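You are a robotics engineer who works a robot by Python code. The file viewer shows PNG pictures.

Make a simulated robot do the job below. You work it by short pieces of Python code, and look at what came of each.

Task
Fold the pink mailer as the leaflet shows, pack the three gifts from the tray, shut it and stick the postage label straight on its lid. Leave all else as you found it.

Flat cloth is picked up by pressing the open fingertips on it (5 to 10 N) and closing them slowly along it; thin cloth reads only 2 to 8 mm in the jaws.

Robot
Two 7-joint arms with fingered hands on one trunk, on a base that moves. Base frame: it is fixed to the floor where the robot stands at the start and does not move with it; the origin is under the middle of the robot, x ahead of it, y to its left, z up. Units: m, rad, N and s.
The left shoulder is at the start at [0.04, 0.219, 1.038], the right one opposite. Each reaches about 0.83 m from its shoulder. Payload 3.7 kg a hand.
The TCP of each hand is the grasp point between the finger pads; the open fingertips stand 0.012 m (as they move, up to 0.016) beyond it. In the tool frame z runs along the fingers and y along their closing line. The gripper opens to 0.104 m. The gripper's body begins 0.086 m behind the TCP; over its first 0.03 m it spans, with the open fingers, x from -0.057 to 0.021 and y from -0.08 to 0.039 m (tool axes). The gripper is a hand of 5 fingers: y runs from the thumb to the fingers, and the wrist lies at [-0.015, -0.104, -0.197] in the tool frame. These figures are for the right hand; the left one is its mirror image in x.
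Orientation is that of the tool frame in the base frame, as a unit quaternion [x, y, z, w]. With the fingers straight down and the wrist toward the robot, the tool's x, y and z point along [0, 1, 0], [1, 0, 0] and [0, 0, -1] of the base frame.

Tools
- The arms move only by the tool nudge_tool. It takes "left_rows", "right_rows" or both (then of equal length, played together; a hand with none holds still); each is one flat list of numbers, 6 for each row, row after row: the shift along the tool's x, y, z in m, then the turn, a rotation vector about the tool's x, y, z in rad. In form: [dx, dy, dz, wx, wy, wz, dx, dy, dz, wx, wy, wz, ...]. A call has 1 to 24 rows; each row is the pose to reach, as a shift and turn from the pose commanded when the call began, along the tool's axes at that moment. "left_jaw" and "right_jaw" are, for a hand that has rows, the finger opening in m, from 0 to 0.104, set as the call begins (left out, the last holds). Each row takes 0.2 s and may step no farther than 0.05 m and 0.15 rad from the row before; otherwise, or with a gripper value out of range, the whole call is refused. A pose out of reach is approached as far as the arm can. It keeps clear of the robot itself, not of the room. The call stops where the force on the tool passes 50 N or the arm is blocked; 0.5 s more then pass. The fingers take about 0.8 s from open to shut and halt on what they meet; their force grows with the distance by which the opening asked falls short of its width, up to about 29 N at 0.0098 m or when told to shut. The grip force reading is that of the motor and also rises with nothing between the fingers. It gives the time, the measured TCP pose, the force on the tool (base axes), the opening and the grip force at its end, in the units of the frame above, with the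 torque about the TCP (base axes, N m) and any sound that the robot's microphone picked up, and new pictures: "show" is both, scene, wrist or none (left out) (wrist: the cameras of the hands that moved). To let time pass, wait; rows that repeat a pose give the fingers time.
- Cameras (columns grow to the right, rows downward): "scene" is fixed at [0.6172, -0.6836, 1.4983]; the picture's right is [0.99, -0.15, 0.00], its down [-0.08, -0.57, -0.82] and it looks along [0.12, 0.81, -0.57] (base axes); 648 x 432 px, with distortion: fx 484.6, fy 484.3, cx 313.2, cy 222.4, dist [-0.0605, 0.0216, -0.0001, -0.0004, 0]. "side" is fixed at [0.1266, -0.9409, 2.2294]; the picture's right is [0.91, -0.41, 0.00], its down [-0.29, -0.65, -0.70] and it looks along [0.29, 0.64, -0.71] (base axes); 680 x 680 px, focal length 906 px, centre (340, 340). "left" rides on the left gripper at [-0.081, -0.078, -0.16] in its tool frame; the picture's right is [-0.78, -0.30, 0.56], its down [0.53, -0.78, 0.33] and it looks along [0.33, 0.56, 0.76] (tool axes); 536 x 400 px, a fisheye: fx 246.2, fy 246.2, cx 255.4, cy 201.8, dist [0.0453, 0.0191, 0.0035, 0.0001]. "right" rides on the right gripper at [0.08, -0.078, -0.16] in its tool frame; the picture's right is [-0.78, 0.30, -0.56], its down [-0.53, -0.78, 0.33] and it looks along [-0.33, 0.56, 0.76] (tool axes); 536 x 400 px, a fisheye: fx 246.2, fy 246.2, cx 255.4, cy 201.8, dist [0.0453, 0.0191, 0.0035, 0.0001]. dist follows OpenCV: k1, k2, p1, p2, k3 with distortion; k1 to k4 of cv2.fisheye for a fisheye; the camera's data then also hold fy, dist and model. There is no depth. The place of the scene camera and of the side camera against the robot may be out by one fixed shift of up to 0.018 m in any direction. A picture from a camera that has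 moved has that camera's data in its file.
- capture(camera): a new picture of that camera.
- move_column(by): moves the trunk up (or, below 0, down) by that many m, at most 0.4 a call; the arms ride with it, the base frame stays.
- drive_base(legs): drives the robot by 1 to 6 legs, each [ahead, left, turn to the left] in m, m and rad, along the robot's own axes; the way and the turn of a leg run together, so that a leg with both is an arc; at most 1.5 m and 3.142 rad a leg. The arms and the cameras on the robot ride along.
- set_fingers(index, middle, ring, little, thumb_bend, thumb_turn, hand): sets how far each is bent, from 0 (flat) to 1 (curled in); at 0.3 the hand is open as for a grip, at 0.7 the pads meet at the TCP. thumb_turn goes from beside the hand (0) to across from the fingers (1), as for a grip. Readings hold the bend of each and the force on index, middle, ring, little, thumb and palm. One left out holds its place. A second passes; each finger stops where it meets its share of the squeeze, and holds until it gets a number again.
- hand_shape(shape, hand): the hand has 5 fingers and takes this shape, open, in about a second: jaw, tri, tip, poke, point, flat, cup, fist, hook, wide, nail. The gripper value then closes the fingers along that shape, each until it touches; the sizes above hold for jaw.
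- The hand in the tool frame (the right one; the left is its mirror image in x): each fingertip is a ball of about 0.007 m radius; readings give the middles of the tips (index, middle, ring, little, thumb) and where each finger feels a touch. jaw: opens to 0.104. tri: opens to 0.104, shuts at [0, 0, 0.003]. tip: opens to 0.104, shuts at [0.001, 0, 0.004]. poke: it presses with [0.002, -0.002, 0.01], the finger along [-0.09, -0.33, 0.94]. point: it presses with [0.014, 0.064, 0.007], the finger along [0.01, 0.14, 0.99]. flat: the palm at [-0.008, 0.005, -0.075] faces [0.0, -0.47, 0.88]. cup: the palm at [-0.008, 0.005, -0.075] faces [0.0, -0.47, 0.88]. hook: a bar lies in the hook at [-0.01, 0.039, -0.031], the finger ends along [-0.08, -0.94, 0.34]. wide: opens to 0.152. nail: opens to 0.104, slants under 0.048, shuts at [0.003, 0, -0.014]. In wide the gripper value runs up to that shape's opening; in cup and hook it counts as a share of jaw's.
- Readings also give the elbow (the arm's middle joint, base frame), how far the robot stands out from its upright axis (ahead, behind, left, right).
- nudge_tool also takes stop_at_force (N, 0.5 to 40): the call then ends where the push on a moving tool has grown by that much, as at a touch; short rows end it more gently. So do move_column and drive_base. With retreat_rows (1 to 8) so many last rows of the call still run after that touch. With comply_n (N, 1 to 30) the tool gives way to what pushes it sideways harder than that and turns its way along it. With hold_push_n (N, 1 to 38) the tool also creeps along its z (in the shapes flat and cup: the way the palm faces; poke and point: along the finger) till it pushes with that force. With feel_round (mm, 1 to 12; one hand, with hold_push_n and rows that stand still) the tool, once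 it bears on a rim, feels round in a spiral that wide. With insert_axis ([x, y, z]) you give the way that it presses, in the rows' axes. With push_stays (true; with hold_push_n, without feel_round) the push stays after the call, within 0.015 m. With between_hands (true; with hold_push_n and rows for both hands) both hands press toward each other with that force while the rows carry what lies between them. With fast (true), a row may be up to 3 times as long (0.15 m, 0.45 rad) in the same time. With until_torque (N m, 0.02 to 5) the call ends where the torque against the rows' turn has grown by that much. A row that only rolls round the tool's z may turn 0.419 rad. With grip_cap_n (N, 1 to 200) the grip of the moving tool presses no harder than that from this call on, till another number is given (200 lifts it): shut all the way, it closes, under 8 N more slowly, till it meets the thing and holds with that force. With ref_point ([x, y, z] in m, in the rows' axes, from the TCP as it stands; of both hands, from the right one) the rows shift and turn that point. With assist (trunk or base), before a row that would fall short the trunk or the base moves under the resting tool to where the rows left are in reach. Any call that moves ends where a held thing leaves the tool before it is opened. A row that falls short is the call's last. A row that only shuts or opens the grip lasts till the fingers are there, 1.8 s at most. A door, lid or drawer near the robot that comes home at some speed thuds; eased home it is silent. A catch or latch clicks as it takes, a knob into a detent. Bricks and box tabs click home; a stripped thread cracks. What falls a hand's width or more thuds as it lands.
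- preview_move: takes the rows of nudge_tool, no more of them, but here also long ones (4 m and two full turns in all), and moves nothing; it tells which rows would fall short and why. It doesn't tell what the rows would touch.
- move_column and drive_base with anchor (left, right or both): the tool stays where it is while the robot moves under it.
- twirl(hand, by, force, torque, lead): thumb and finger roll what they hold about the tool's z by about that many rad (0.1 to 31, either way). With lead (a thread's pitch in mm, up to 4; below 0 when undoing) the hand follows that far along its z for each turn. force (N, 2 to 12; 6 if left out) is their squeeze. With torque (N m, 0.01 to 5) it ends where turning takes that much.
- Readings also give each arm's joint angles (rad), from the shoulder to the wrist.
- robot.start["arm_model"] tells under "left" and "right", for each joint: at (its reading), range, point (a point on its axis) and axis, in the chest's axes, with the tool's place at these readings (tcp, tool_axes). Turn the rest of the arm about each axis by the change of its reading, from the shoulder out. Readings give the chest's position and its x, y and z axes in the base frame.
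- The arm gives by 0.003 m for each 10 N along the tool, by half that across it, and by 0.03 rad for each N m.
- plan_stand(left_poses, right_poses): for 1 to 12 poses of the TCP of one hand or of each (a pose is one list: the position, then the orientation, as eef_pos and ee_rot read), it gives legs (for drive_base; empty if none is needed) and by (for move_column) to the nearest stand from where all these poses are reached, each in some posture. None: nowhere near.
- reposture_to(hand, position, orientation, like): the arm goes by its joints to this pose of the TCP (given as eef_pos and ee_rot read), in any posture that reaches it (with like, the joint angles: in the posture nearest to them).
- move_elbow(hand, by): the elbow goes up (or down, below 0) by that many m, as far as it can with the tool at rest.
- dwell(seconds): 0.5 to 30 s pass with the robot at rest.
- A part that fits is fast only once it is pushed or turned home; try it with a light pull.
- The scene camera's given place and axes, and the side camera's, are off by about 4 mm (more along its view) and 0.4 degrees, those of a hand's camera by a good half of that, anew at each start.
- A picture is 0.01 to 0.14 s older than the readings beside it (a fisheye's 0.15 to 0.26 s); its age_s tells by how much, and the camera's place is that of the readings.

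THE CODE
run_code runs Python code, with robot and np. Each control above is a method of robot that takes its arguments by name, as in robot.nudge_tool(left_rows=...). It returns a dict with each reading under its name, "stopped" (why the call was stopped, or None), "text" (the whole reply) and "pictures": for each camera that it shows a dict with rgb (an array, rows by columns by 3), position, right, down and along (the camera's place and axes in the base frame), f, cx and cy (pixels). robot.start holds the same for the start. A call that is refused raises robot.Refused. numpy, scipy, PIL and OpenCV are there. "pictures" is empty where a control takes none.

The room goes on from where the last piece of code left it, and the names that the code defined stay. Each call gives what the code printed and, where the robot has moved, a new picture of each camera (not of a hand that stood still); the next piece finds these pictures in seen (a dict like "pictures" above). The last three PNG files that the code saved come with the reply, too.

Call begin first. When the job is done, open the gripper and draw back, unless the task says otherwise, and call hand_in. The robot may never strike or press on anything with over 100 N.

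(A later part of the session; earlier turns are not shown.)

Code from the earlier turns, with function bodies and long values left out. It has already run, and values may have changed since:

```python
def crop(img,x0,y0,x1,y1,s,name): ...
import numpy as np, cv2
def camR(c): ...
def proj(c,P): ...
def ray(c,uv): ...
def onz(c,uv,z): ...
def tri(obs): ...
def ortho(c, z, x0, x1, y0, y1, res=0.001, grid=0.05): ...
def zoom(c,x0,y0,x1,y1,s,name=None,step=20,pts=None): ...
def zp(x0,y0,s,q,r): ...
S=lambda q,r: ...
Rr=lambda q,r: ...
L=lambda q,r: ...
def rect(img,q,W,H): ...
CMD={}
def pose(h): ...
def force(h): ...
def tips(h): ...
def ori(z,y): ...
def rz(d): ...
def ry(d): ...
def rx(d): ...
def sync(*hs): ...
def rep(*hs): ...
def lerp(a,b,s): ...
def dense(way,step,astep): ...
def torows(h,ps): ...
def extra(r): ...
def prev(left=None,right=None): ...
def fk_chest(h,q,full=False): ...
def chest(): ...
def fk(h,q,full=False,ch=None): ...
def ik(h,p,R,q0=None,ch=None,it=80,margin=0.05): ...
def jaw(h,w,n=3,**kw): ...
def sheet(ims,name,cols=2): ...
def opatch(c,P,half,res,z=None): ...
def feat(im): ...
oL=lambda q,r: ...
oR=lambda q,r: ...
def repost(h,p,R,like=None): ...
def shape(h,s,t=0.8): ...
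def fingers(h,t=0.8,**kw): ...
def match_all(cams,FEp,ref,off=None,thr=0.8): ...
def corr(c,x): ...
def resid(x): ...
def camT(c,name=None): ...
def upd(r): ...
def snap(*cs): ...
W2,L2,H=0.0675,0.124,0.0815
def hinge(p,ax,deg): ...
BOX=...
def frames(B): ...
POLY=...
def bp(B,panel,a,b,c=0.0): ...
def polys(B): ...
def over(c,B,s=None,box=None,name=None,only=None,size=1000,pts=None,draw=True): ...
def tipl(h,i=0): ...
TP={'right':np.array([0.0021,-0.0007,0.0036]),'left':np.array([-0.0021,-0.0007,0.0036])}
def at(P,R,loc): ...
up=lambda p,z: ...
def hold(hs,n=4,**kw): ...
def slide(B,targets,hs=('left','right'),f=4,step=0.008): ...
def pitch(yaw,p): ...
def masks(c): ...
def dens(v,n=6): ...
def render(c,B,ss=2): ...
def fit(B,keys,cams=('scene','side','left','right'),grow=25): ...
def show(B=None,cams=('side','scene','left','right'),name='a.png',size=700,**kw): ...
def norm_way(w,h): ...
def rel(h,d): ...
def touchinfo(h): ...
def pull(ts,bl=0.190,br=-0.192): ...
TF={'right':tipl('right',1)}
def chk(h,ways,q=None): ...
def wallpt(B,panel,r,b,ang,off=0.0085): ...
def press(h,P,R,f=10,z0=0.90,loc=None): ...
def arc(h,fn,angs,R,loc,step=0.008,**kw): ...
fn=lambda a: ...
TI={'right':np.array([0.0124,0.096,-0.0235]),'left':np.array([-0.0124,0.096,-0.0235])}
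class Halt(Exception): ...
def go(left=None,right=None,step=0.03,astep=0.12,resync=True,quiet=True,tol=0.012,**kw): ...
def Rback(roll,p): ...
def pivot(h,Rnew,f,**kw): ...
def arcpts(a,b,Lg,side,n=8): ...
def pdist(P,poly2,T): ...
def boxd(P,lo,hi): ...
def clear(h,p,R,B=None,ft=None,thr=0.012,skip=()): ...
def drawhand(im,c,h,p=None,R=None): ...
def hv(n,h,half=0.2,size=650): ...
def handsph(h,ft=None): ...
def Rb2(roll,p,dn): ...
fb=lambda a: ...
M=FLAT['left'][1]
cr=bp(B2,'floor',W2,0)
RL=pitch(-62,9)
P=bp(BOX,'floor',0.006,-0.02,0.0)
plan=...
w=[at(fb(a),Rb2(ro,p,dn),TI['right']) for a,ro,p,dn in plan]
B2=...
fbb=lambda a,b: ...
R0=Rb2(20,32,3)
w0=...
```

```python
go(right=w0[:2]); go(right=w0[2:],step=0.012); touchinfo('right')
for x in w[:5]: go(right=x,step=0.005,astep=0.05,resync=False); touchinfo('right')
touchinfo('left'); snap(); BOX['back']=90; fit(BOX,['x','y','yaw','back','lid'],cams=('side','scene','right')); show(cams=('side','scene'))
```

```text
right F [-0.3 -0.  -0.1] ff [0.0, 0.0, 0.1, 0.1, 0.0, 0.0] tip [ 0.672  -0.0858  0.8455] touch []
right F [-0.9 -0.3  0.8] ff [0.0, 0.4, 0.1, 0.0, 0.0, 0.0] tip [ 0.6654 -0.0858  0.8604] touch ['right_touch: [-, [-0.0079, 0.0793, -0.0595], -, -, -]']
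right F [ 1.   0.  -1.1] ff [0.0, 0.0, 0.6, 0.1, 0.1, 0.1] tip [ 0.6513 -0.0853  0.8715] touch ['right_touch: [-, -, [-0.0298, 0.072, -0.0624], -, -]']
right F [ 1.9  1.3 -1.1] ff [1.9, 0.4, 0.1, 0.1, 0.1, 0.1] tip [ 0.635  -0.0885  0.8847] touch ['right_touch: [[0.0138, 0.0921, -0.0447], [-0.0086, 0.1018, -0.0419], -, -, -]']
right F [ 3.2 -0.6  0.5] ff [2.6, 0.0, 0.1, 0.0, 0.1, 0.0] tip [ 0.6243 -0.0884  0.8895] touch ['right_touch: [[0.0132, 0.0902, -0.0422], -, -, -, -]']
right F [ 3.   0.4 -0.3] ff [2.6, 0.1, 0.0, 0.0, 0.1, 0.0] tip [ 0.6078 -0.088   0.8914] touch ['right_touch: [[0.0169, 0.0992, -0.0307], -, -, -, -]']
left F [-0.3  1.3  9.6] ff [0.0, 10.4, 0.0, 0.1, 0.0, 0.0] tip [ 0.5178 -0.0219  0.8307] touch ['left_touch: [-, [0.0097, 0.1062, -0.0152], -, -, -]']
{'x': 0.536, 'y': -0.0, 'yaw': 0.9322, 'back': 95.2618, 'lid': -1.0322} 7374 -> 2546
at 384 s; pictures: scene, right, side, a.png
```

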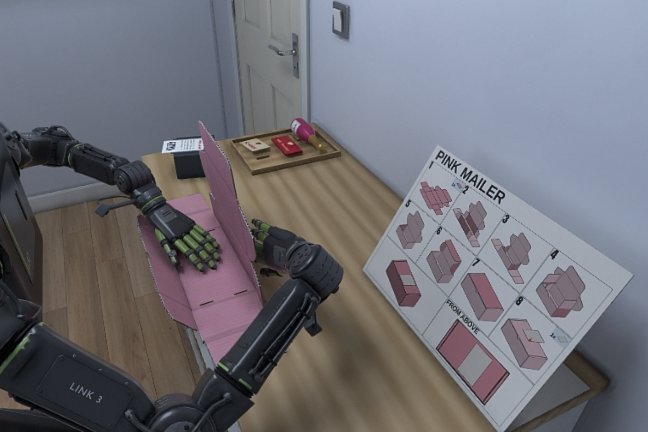

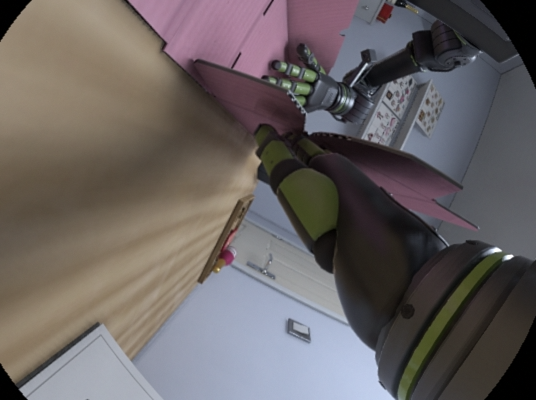

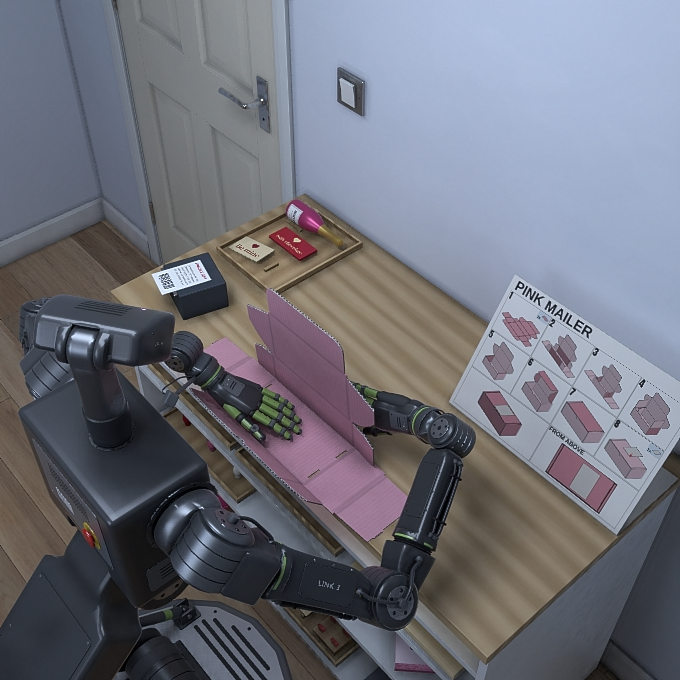

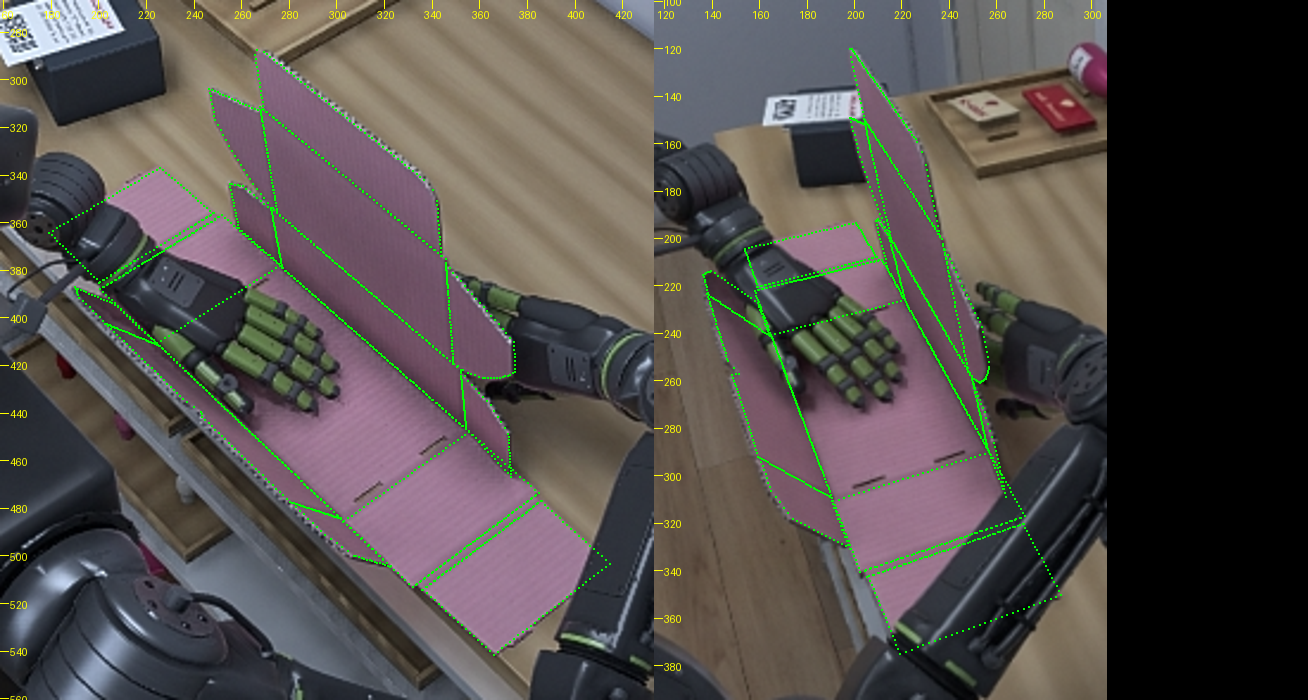

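```python
def Wb(a):
    A=[p[0] for p in plan]; v=[np.interp(a,A,[p[i] for p in plan]) for i in (1,2,3)]; return at(fb(a),Rb2(*v),TI['right'])
for a in (112,124): go(right=Wb(a),step=0.005,astep=0.05,resync=False); touchinfo('right')
touchinfo('left'); snap(); BOX['back']=119; fit(BOX,['x','y','yaw','back','lid'],cams=('side','scene','right'))
go(right=[Wb(a) for a in (112,100,90,78)],step=0.004,astep=0.05,resync=False); touchinfo('right')
for i in range(3):
    upd(robot.dwell(seconds=[1,10,25][i])); snap(); BOX['back']=min(BOX['back'],90); fit(BOX,['back','lid'],cams=('side','scene','right'))
show(cams=('side','scene'))
```

```text
right F [ 4.4 -1.1 -0.4] ff [3.2, 0.1, 0.0, 0.0, 0.0, 0.0] tip [ 0.592  -0.0853  0.8917] touch ['right_touch: [[0.0127, 0.092, -0.0445], -, -, -, -]']
right F [2.9 0.6 1.6] ff [3.4, 0.0, 0.0, 0.0, 0.0, 0.0] tip [ 0.5809 -0.086   0.8889] touch ['right_touch: [[0.0168, 0.101, -0.0229], -, -, -, -]']
left F [ 0.3  0.2 11.1] ff [0.0, 10.7, 0.1, 0.0, 0.1, 0.1] tip [ 0.5173 -0.0219  0.8305] touch ['left_touch: [-, [0.011, 0.1048, -0.0147], -, -, -]']
{'x': 0.5351, 'y': -0.003, 'yaw': 0.808, 'back': 115.6395, 'lid': 0.0337} 5201 -> 2581
right F [ 0.2 -0.3  0.2] ff [0.0, 0.0, 0.0, 0.0, 0.1, 0.0] tip [ 0.6302 -0.0893  0.8866] touch []
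{'back': 83.215, 'lid': -3.1275} 14235 -> 3322
{'back': 83.4031, 'lid': -3.5824} 4107 -> 4096
{'back': 82.9559, 'lid': -2.9824} 3837 -> 3796
at 430 s; pictures: scene, right, side, a.png
```

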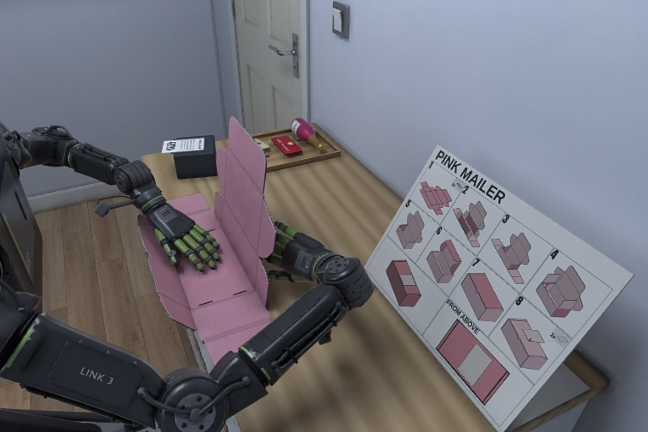

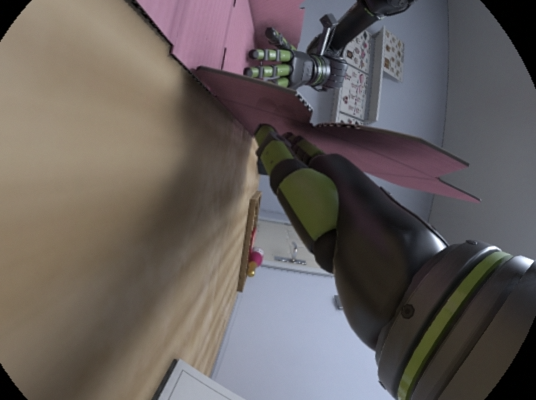

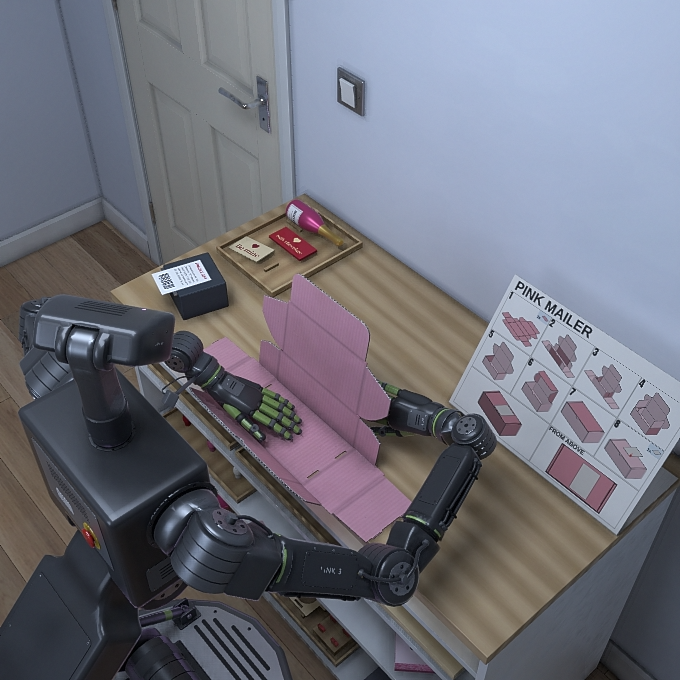

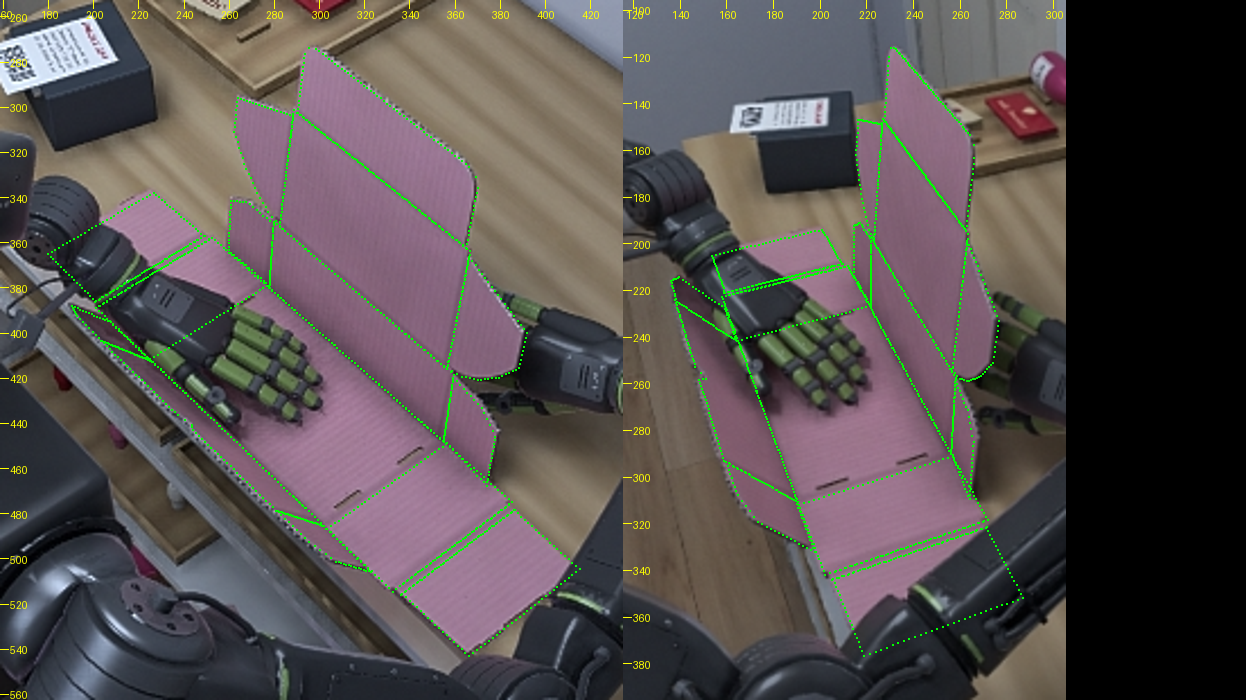

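```python
go(right=[Wb(a) for a in (90,100,112,124,130.5)],step=0.005,astep=0.05,resync=False); touchinfo('right'); touchinfo('left')
snap(); BOX['back']=121; fit(BOX,['x','y','yaw','back','lid'],cams=('side','scene','right'))
go(right=[Wb(a) for a in (124,112,100,90,80)],step=0.004,astep=0.05,resync=False); touchinfo('right')
upd(robot.dwell(seconds=1)); snap(); BOX['back']=88; fit(BOX,['x','y','yaw','back','lid'],cams=('side','scene','right'))
sync('right'); go(right=[rel('right',[0.01,-0.01,0.0]),rel('right',[0.01,-0.135,0.03])],step=0.015)
go(right=at([0.60,-0.26,0.95],pitch(85,20),TI['right']))
upd(robot.dwell(seconds=0.5)); snap(); fit(BOX,['x','y','yaw','back','lid','front','tBR'],cams=('side','scene','right')); show(cams=('side','right'))
```

```text
right F [ 4.  -0.5  2. ] ff [3.1, 0.1, 0.0, 0.1, 0.0, 0.0] tip [ 0.5694 -0.0894  0.8839] touch ['right_touch: [[0.0174, 0.0985, -0.0299], -, -, -, -]']
left F [-1.3 -0.1 10. ] ff [0.1, 10.1, 0.1, 0.1, 0.0, 0.0] tip [ 0.5171 -0.0208  0.8311] touch ['left_touch: [-, [0.0114, 0.1043, -0.0152], -, -, -]']
{'x': 0.5352, 'y': -0.0016, 'yaw': 0.6991, 'back': 127.844, 'lid': -3.1196} 8906 -> 3466
right F [ 0.2  0.8 -0.2] ff [0.0, 0.0, 0.0, 0.0, 0.0, 0.0] tip [ 0.6315 -0.0891  0.8837] touch []
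{'x': 0.5353, 'y': -0.0014, 'yaw': 0.5494, 'back': 92.1552, 'lid': -1.0724} 9796 -> 3070
{'x': 0.5348, 'y': -0.0013, 'yaw': 0.5535, 'back': 91.9939, 'lid': -0.7501, 'front': 53.7314, 'tBR': 1.7211} 2433 -> 2095
at 449 s; pictures: scene, right, side, a.png
```

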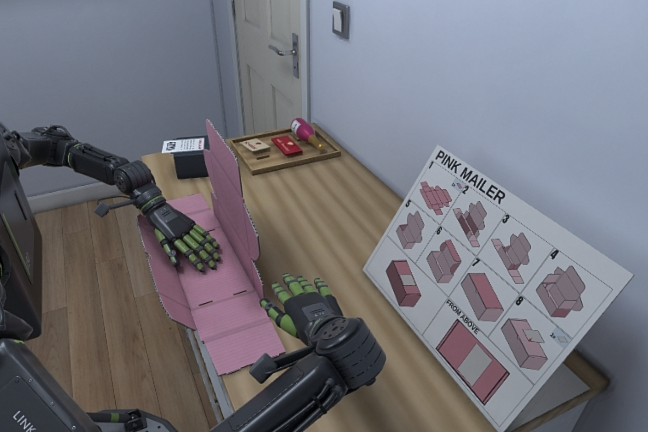

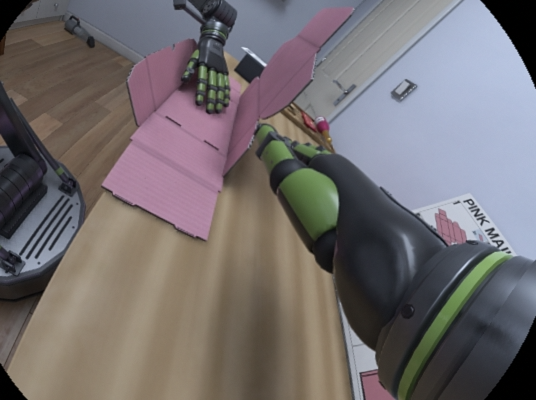

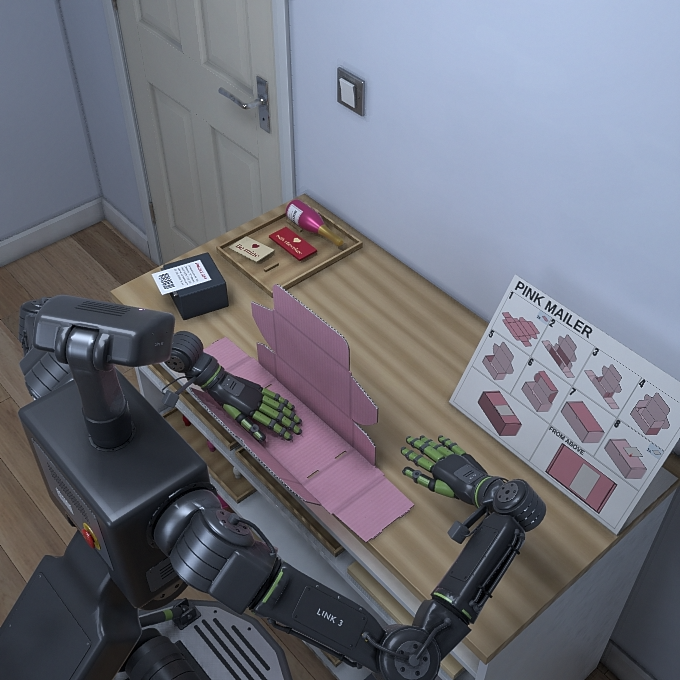

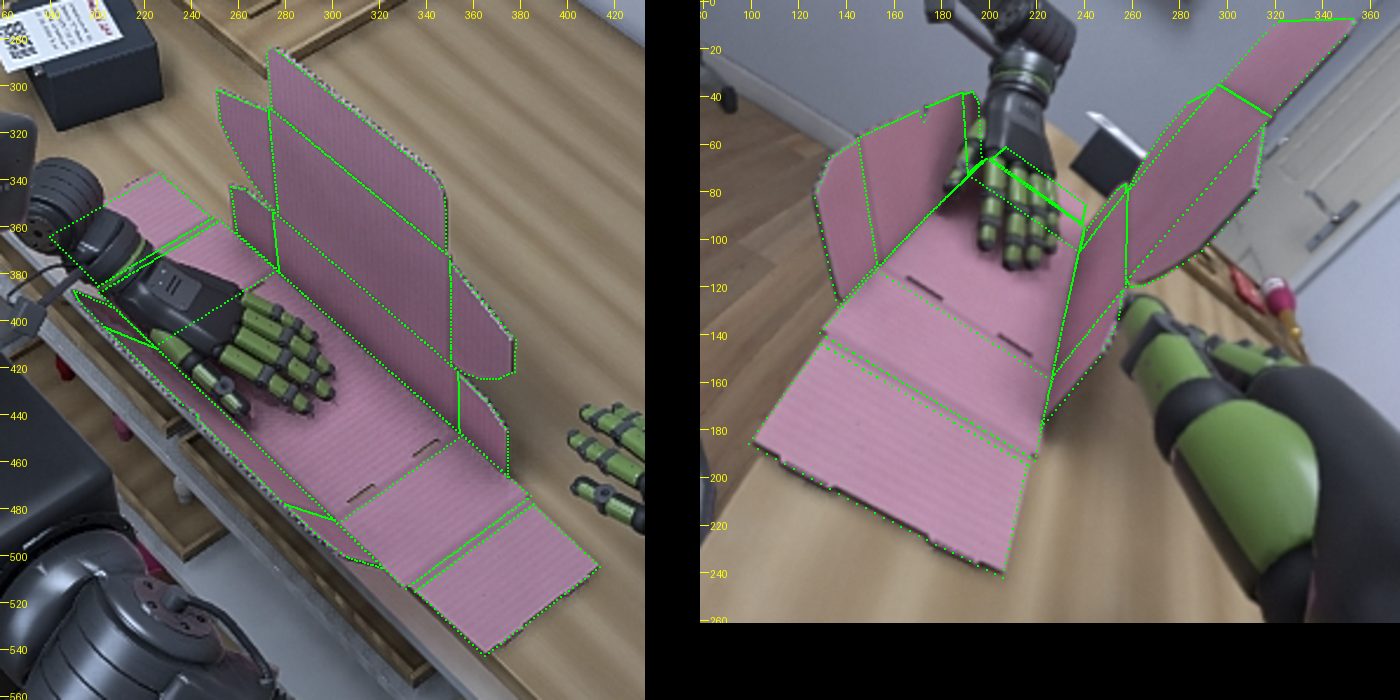

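```python
sync('left'); w=[rel('left',[0,0,0.012]),(CMD['left'][0]+[0.012,0.03,0.07],rz(-8)*CMD['left'][1]),(CMD['left'][0]+[0.012,0.12,0.12],rz(-10)*CMD['left'][1])]
for x in w: print(clear('left',*x))
prev(left=w); chk('left',w)
POKE={'right':np.array([[0.0021,-0.0007,0.0036],[-0.0089,-0.0046,-0.0473],[-0.0253,-0.0069,-0.0551],[-0.0372,-0.0077,-0.0624],[0.0051,-0.0027,-0.0411]])}; POKE['left']=POKE['right']*[-1,1,1]
B2=dict(BOX,front=128)
for yaw in (-100,-90,-80):
  for p in (0,12):
    for b in (0.03,0.09):
      ok=[]
      for a in np.arange(-0.01,0.03,0.004):
        c=clear('left',*at(bp(B2,'floor',a,b,0.0095),pitch(yaw,p),POKE['left'][0]),B2,POKE['left'],thr=0.002,skip=('floor','oL','sL','iL'))
        if not [x for x in c.split(', ') if x and not x.startswith('table')]: ok.append(round(float(a),3))
      print(yaw,p,b,ok)
```

```text
floor-middleT 8, floor-ringT 11, floor-indexT 11, front-thumb 9, table-middleT 11


every row is in reach
left fingertips at the last pose, as now bent (base frame): [[0.469, 0.233, 0.946], [0.494, 0.238, 0.942], [0.507, 0.258, 0.945], [0.512, 0.29, 0.953], [0.422, 0.252, 0.961]]
left err 0.0000 q [ 0.49  1.14 -0.87  2.31  1.15 -0.75 -0.11] elbow [0.26 0.43 0.98] wrist [0.43 0.19 0.97]
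left err 0.0002 q [ 0.66  1.24 -0.8   2.25  1.62 -0.86 -0.45] elbow [0.26 0.45 1.01] wrist [0.46 0.23 1.03]
left err 0.0000 q [ 0.64  1.51 -0.67  2.12  2.12 -0.95 -0.88] elbow [0.21 0.47 1.08] wrist [0.47 0.32 1.08]
-100 0 0.03 []
-100 0 0.09 []
-100 12 0.03 []
-100 12 0.09 []
-90 0 0.03 []
-90 0 0.09 []
-90 12 0.03 []
-90 12 0.09 []
-80 0 0.03 []
-80 0 0.09 []
-80 12 0.03 []
-80 12 0.09 []
at 449 s; pictures: scene, side
```

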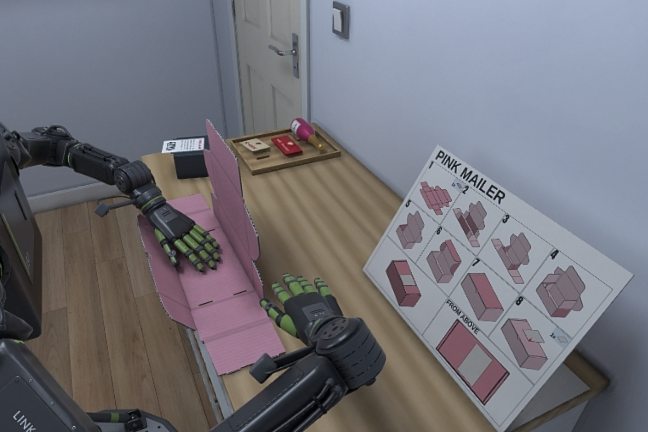

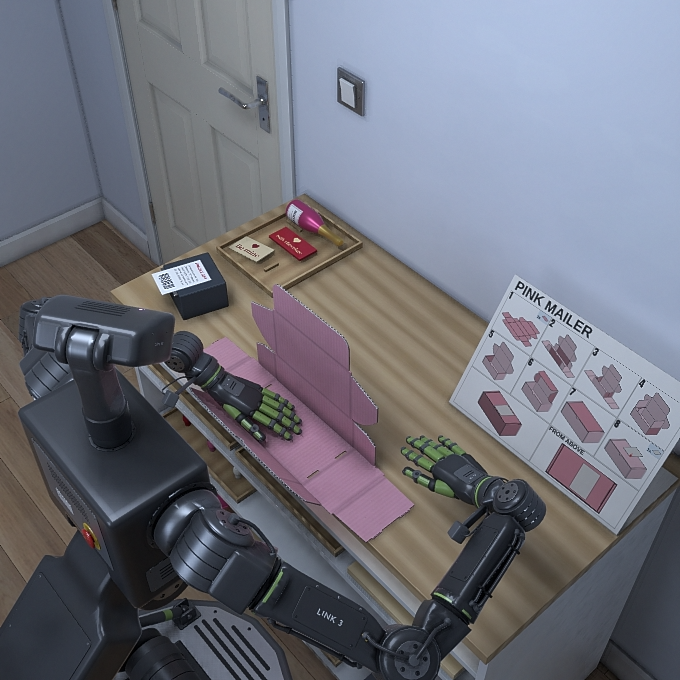

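```python
go(left=w,step=0.015); shape('left','poke',0)
go(right=at([0.62,-0.27,1.0],pitch(70,20),TI['right']))
r=upd(robot.move_column(by=0.07)); r=upd(robot.drive_base(legs=[[-0.145,0.05,0]])); sync(); print(chest()[0]); rep()
def minclear(h,p,R,B,ft,skip=()):
    C,r,nm=handsph(h,ft); P=p+R.apply(C); T=frames(B); best=(1,'')
    for k,v in POLY.items():
        if k in skip: continue
        d=pdist(P,v,T[k])-r; i=np.argmin(d)
        if d[i]<best[0]: best=(d[i],k+'-'+nm[i])
    return best
res_=[]
for yaw in (-100,-90,-80,-70):
  for p in (0,12):
    for ro in (0,6,12,18):
      for a in np.arange(0.0,0.04,0.005):
        d,n=minclear('left',*at(bp(B2,'floor',a,0.03,0.0095),ry(-ro)*pitch(yaw,p),POKE['left'][0]),B2,POKE['left'],skip=('floor','oL','sL','iL','oR','sR','iR','tFR','tBR','wR'))
        res_.append((round(d*1000,1),n,yaw,p,ro,round(float(a),3)))
for x in sorted(res_,reverse=True)[:14]: print(x)
```

```text
[-0.0035 -0.0161  1.167 ]
left p [0.3539 0.2317 0.9768] y [ 0.3  -0.94  0.16] z [ 0.05 -0.15 -0.99] F [ 0.5 -0.2  0.3] open 0.0003 grip 0.0 ff [0.0, 0.0, 0.1, 0.0, 0.1, 0.1] q [ 0.66  1.47 -0.65  2.13  2.04 -1.   -0.78]
right p [ 0.4563 -0.306   1.0149] y [0.33 0.88 0.34] z [ 0.12  0.32 -0.94] F [-0.8 -0.6  0.4] open 0.0 grip 0.1 ff [0.0, 0.0, 0.1, 0.0, 0.0, 0.0] q [ 0.7   1.13 -0.4   1.66  2.04 -1.3  -0.92]
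(np.float64(1.4), 'back-little', -100, 0, 18, 0.035)
(np.float64(1.0), 'front-thumb', -100, 0, 18, 0.03)
(np.float64(-0.0), 'front-thumb', -100, 12, 18, 0.025)
(np.float64(-0.7), 'front-thumb', -100, 0, 12, 0.02)
(np.float64(-1.2), 'lid-little', -90, 0, 12, 0.025)
(np.float64(-1.9), 'wL-wrist', -100, 12, 18, 0.03)
(np.float64(-1.9), 'front-thumb', -90, 12, 12, 0.025)
(np.float64(-2.3), 'wL-wrist', -100, 0, 12, 0.025)
(np.float64(-2.3), 'lid-little', -90, 12, 18, 0.035)
(np.float64(-3.5), 'front-thumb', -100, 0, 18, 0.025)
(np.float64(-3.5), 'back-little', -90, 0, 18, 0.035)
(np.float64(-3.7), 'front-thumb', -90, 0, 6, 0.015)
(np.float64(-4.1), 'front-thumb', -90, 12, 18, 0.03)
(np.float64(-4.3), 'front-thumb', -90, 0, 18, 0.03)
at 458 s; pictures: scene, right, left, side
```

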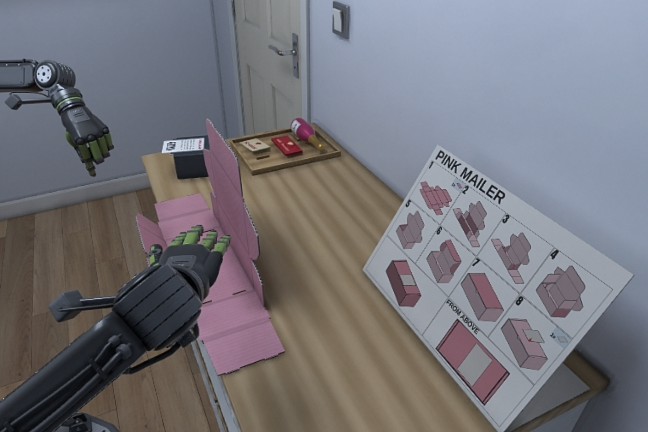

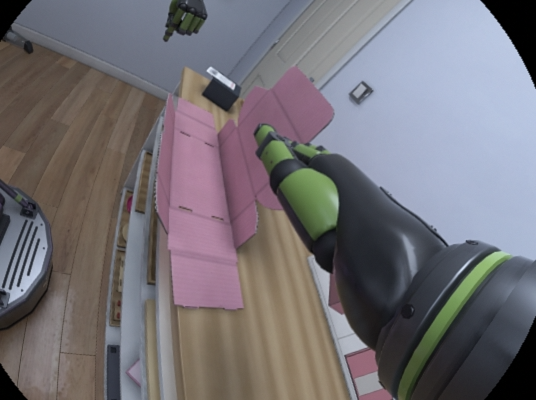

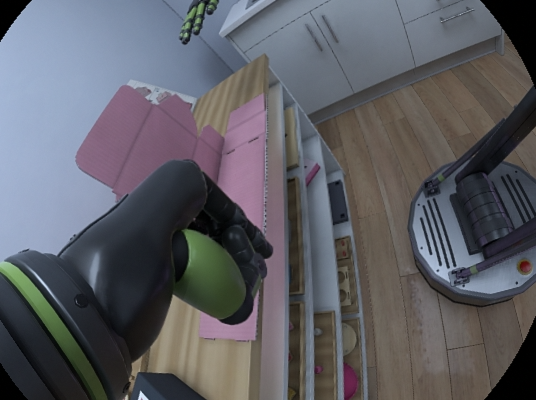

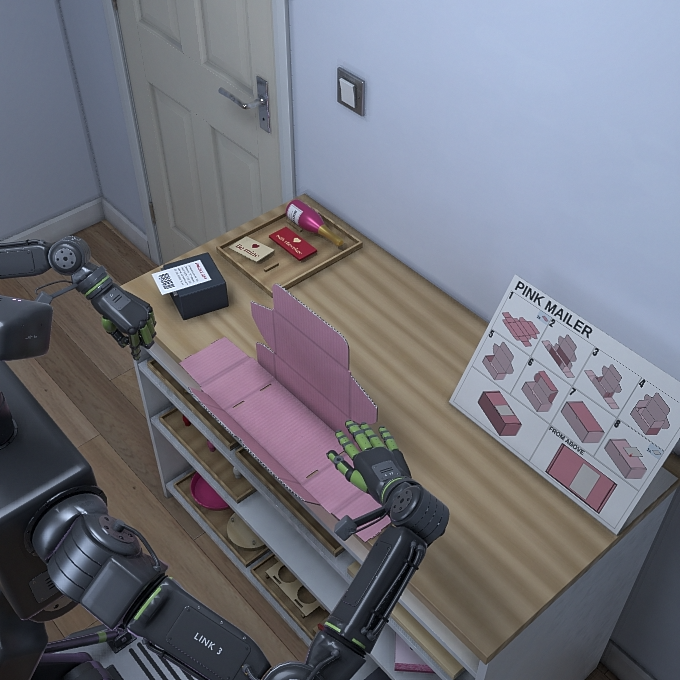

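```python
snap(); fit(BOX,['x','y','yaw','back','lid','front'])
RL=rz(BOX['yaw'])*ry(-9)*pitch(-92,8)
w=[at(bp(BOX,'floor',0.0,0.08,0.16),RL,TP['left']),at(bp(BOX,'floor',0.008,0.04,0.05),RL,TP['left']),at(bp(BOX,'floor',0.015,0.03,0.016),RL,TP['left']),at(bp(BOX,'floor',0.023,0.03,0.011),RL,TP['left'])]
for x in w: print(clear('left',*x))
prev(left=w); chk('left',w)
RR=pitch(33,28); ff=lambda a:wallpt(BOX,'front',0.06,0.0,a)
wr=[at([0.44,-0.16,1.0],pitch(50,22),TF['right']),at([0.385,-0.08,0.93],pitch(40,26),TF['right']),at(ff(45)+[-0.01,0,0],RR,TF['right'])]
for x in wr: print(clear('right',*x))
prev(right=wr); chk('right',wr)
```

```text
{'x': 0.5345, 'y': 0.0006, 'yaw': 0.5682, 'back': 92.3827, 'lid': -1.7359, 'front': 53.4731} 4603 -> 4318

lid-palm 10, lid-little 12
floor-indexT 8, back-little 7, lid-palm 4, lid-little 5, wL-wrist 9, table-indexT 11
floor-indexT 3, back-little -2, back-ring 11, lid-palm -4, lid-little -3, lid-flange 10, lid-ring 12, wL-wrist 0, wL-flange 9, table-indexT 6
every row is in reach
left fingertips at the last pose, as now bent (base frame): [[0.527, 0.186, 0.833], [0.527, 0.198, 0.883], [0.54, 0.206, 0.893], [0.55, 0.211, 0.902], [0.514, 0.193, 0.875]]
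left err 0.0002 q [ 1.13  0.56 -0.82  1.42  1.64 -1.39 -0.97] elbow [0.29 0.36 1.06] wrist [0.52 0.21 1.17]
left err 0.0001 q [ 0.98  0.45 -0.9   1.3   1.54 -1.22 -1.1 ] elbow [0.29 0.32 1.02] wrist [0.53 0.17 1.06]
left err 0.0000 q [ 0.95  0.39 -0.91  1.2   1.53 -1.17 -1.18] elbow [0.29 0.31 1.  ] wrist [0.54 0.16 1.02]
left err 0.0001 q [ 0.96  0.37 -0.91  1.14  1.54 -1.17 -1.22] elbow [0.29 0.3  1.01] wrist [0.55 0.16 1.02]



right hand would fall short: row 2 (row 2: joint 4 at its end (1 is at the shoulder); short by 0.034 m and 0.052 rad; another posture of the arm reaches the last pose; with assist the robot looks for a place from which the rows are in reach)
right fingertips at the last pose, as now bent (base frame): [[0.361, 0.128, 0.854], [0.386, 0.123, 0.858], [0.396, 0.101, 0.854], [0.397, 0.068, 0.858], [0.31, 0.112, 0.86]]
right err 0.0001 q [ 0.11  1.48 -0.4   2.34  1.42 -0.4  -0.15] elbow [ 0.06 -0.55  1.13] wrist [ 0.27 -0.36  1.09]
right err 0.0174 q [-0.24  0.88 -0.48  2.46  0.29 -0.62  0.35] elbow [ 0.   -0.48  0.96] wrist [ 0.19 -0.25  0.98]
right err 0.0000 q [-0.28  0.37 -0.66  2.22 -0.15 -0.67  0.28] elbow [-0.03 -0.34  0.87] wrist [ 0.18 -0.14  0.92]
at 458 s; pictures: scene, side
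```

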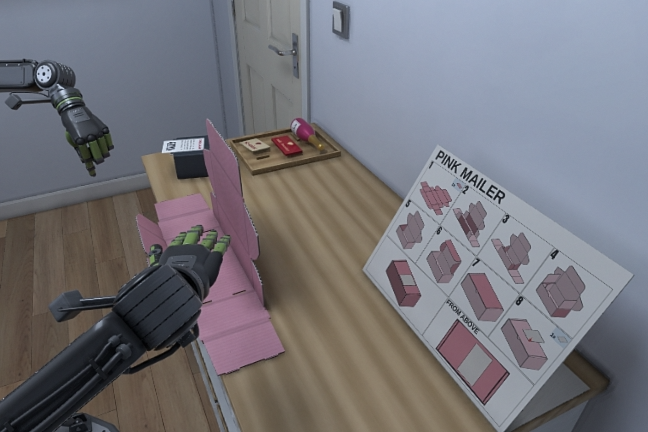

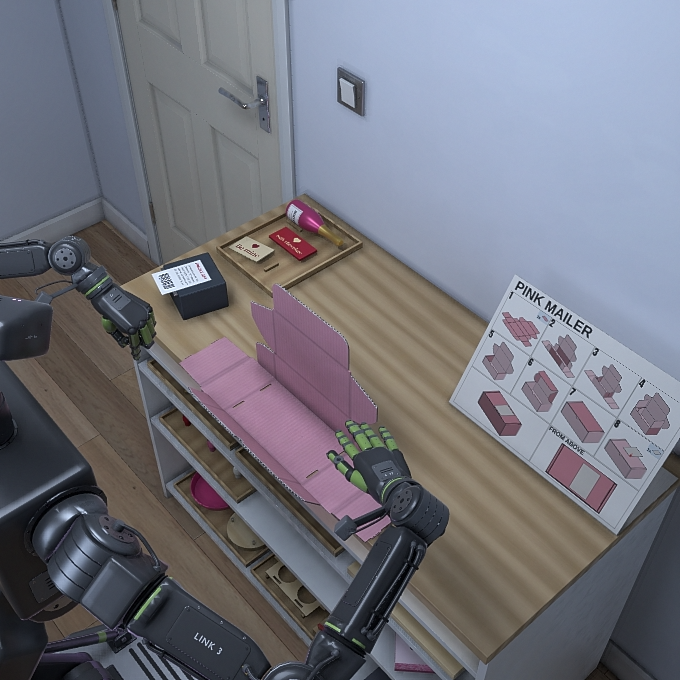

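```python
wr=[at([0.48,-0.08,0.99],pitch(45,24),TF['right']),at([0.40,0.01,0.92],pitch(38,28),TF['right']),at([0.385,0.01,0.88],pitch(35,28),TF['right']),at(ff(45)+[-0.008,0,0],RR,TF['right'])]
for x in wr: print(clear('right',*x))
r=prev(right=wr); assert 'every row' in r['text']
go(right=wr)
go(left=w[:2]); go(left=w[2:],step=0.004); touchinfo('left')
hold('left',8,hold_push_n=11); sync('left'); touchinfo('left'); upd(robot.dwell(seconds=0.5)); touchinfo('left')
snap(); fit(BOX,['x','y','yaw','back','lid','front']); show()
```

```text
every row is in reach
right fingertips at the last pose, as now bent (base frame): [[0.363, 0.128, 0.853], [0.388, 0.124, 0.858], [0.398, 0.102, 0.853], [0.398, 0.068, 0.858], [0.312, 0.113, 0.86]]
left F [ 0.  -0.3  0.5] ff [0.0, 0.0, 0.0, 0.3, 0.1, 0.0] tip [0.5578 0.0345 0.832 ] touch []
left F [-3.9 -0.3 10.4] ff [10.3, 0.0, 0.0, 0.3, 0.0, 0.0] tip [0.5596 0.0326 0.8299] touch ['left_touch: [[-0.0047, 0.0017, 0.0105], -, -, -, -]']
left F [-2.8 -1.6 10.4] ff [10.1, 0.0, 0.0, 0.3, 0.0, 0.0] tip [0.5591 0.0327 0.83  ] touch ['left_touch: [[-0.0038, 0.0018, 0.0103], -, -, -, -]']
{'x': 0.5355, 'y': 0.0016, 'yaw': 0.5473, 'back': 84.5913, 'lid': -0.3759, 'front': 52.7748} 18228 -> 7672
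at 470 s; pictures: scene, right, left, side, a.png
```

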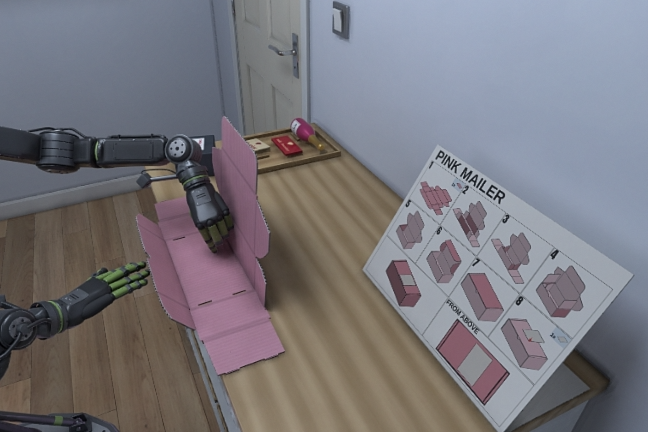

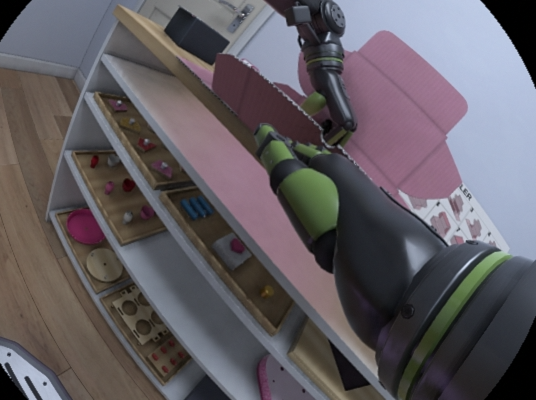

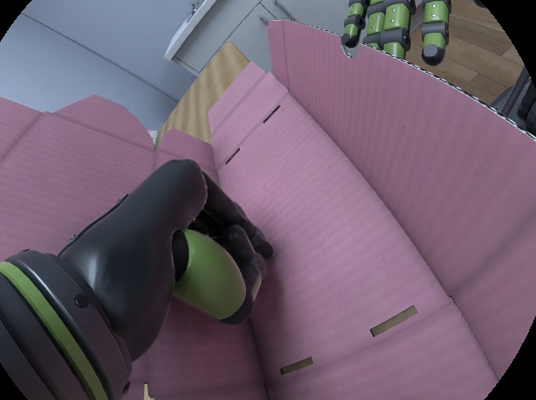

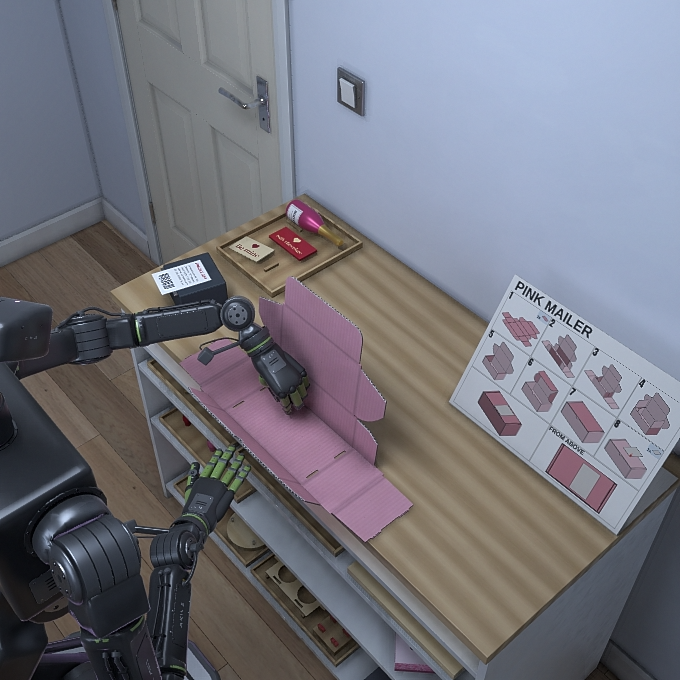

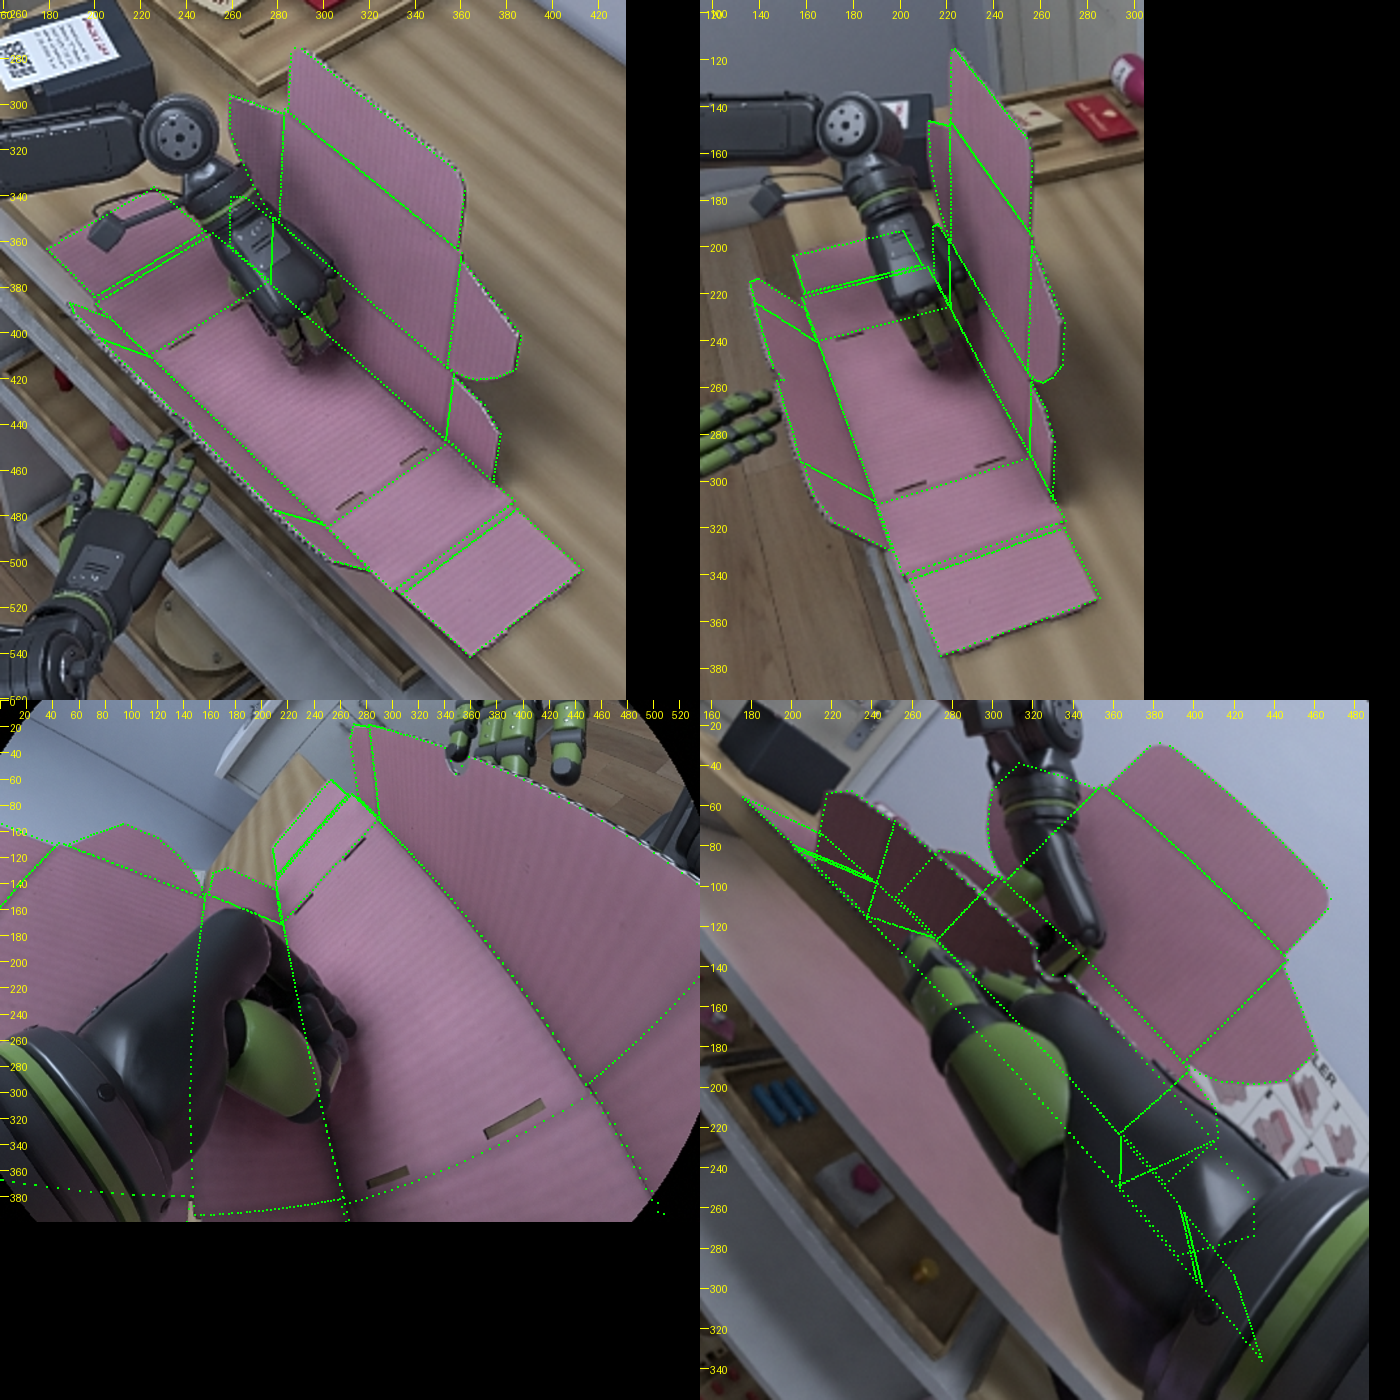

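```python
ff=lambda a:wallpt(BOX,'front',0.06,0.015,a)
for angs in ([55,65,75,85],[95,105],[115,121]): arc('right',ff,angs,RR,TF['right'],step=0.005)
touchinfo('left'); snap(); BOX['front']=120; fit(BOX,['x','y','yaw','front'])
arc('right',ff,[110,100,90,78],RR,TF['right'],step=0.004)
snap(); BOX['front']=88; fit(BOX,['x','y','yaw','front','back']); show()
```

```text
85 right F [-2.6  0.7 -1. ] ff [0.0, 0.0, 2.3, 0.0, 0.1, 0.1] tip [0.4274 0.037  0.8775] touch ['right_touch: [-, -, [-0.037, 0.1039, -0.0243], -, -]']
105 right F [-2.9 -0.7 -1.1] ff [0.1, 0.1, 3.3, 0.0, 0.0, 0.0] tip [0.4491 0.0364 0.8777] touch ['right_touch: [-, -, [-0.0367, 0.1053, -0.0229], -, -]']
121 right F [-4.  -0.2  0.4] ff [0.0, 0.1, 3.6, 0.0, 0.1, 0.0] tip [0.4641 0.0359 0.8736] touch ['right_touch: [-, -, [-0.036, 0.1047, -0.0232], -, -]']
left F [ 1.7 -0.4  8.1] ff [8.5, 0.1, 0.0, 0.0, 0.1, 0.0] tip [0.5606 0.0403 0.8291] touch ['left_touch: [[-0.0059, -0.0058, 0.0079], -, -, -, -]']
{'x': 0.5366, 'y': 0.0028, 'yaw': 1.2301, 'front': 115.9138} 14748 -> 13458
78 right F [-0.2 -0.6 -0.8] ff [0.0, 0.1, 0.0, 0.0, 0.0, 0.0] tip [0.4212 0.0371 0.8741] touch []
{'x': 0.5346, 'y': 0.0025, 'yaw': 1.2558, 'front': 81.7468, 'back': 82.8412} 24829 -> 10379
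at 480 s; pictures: scene, right, left, side, a.png
```

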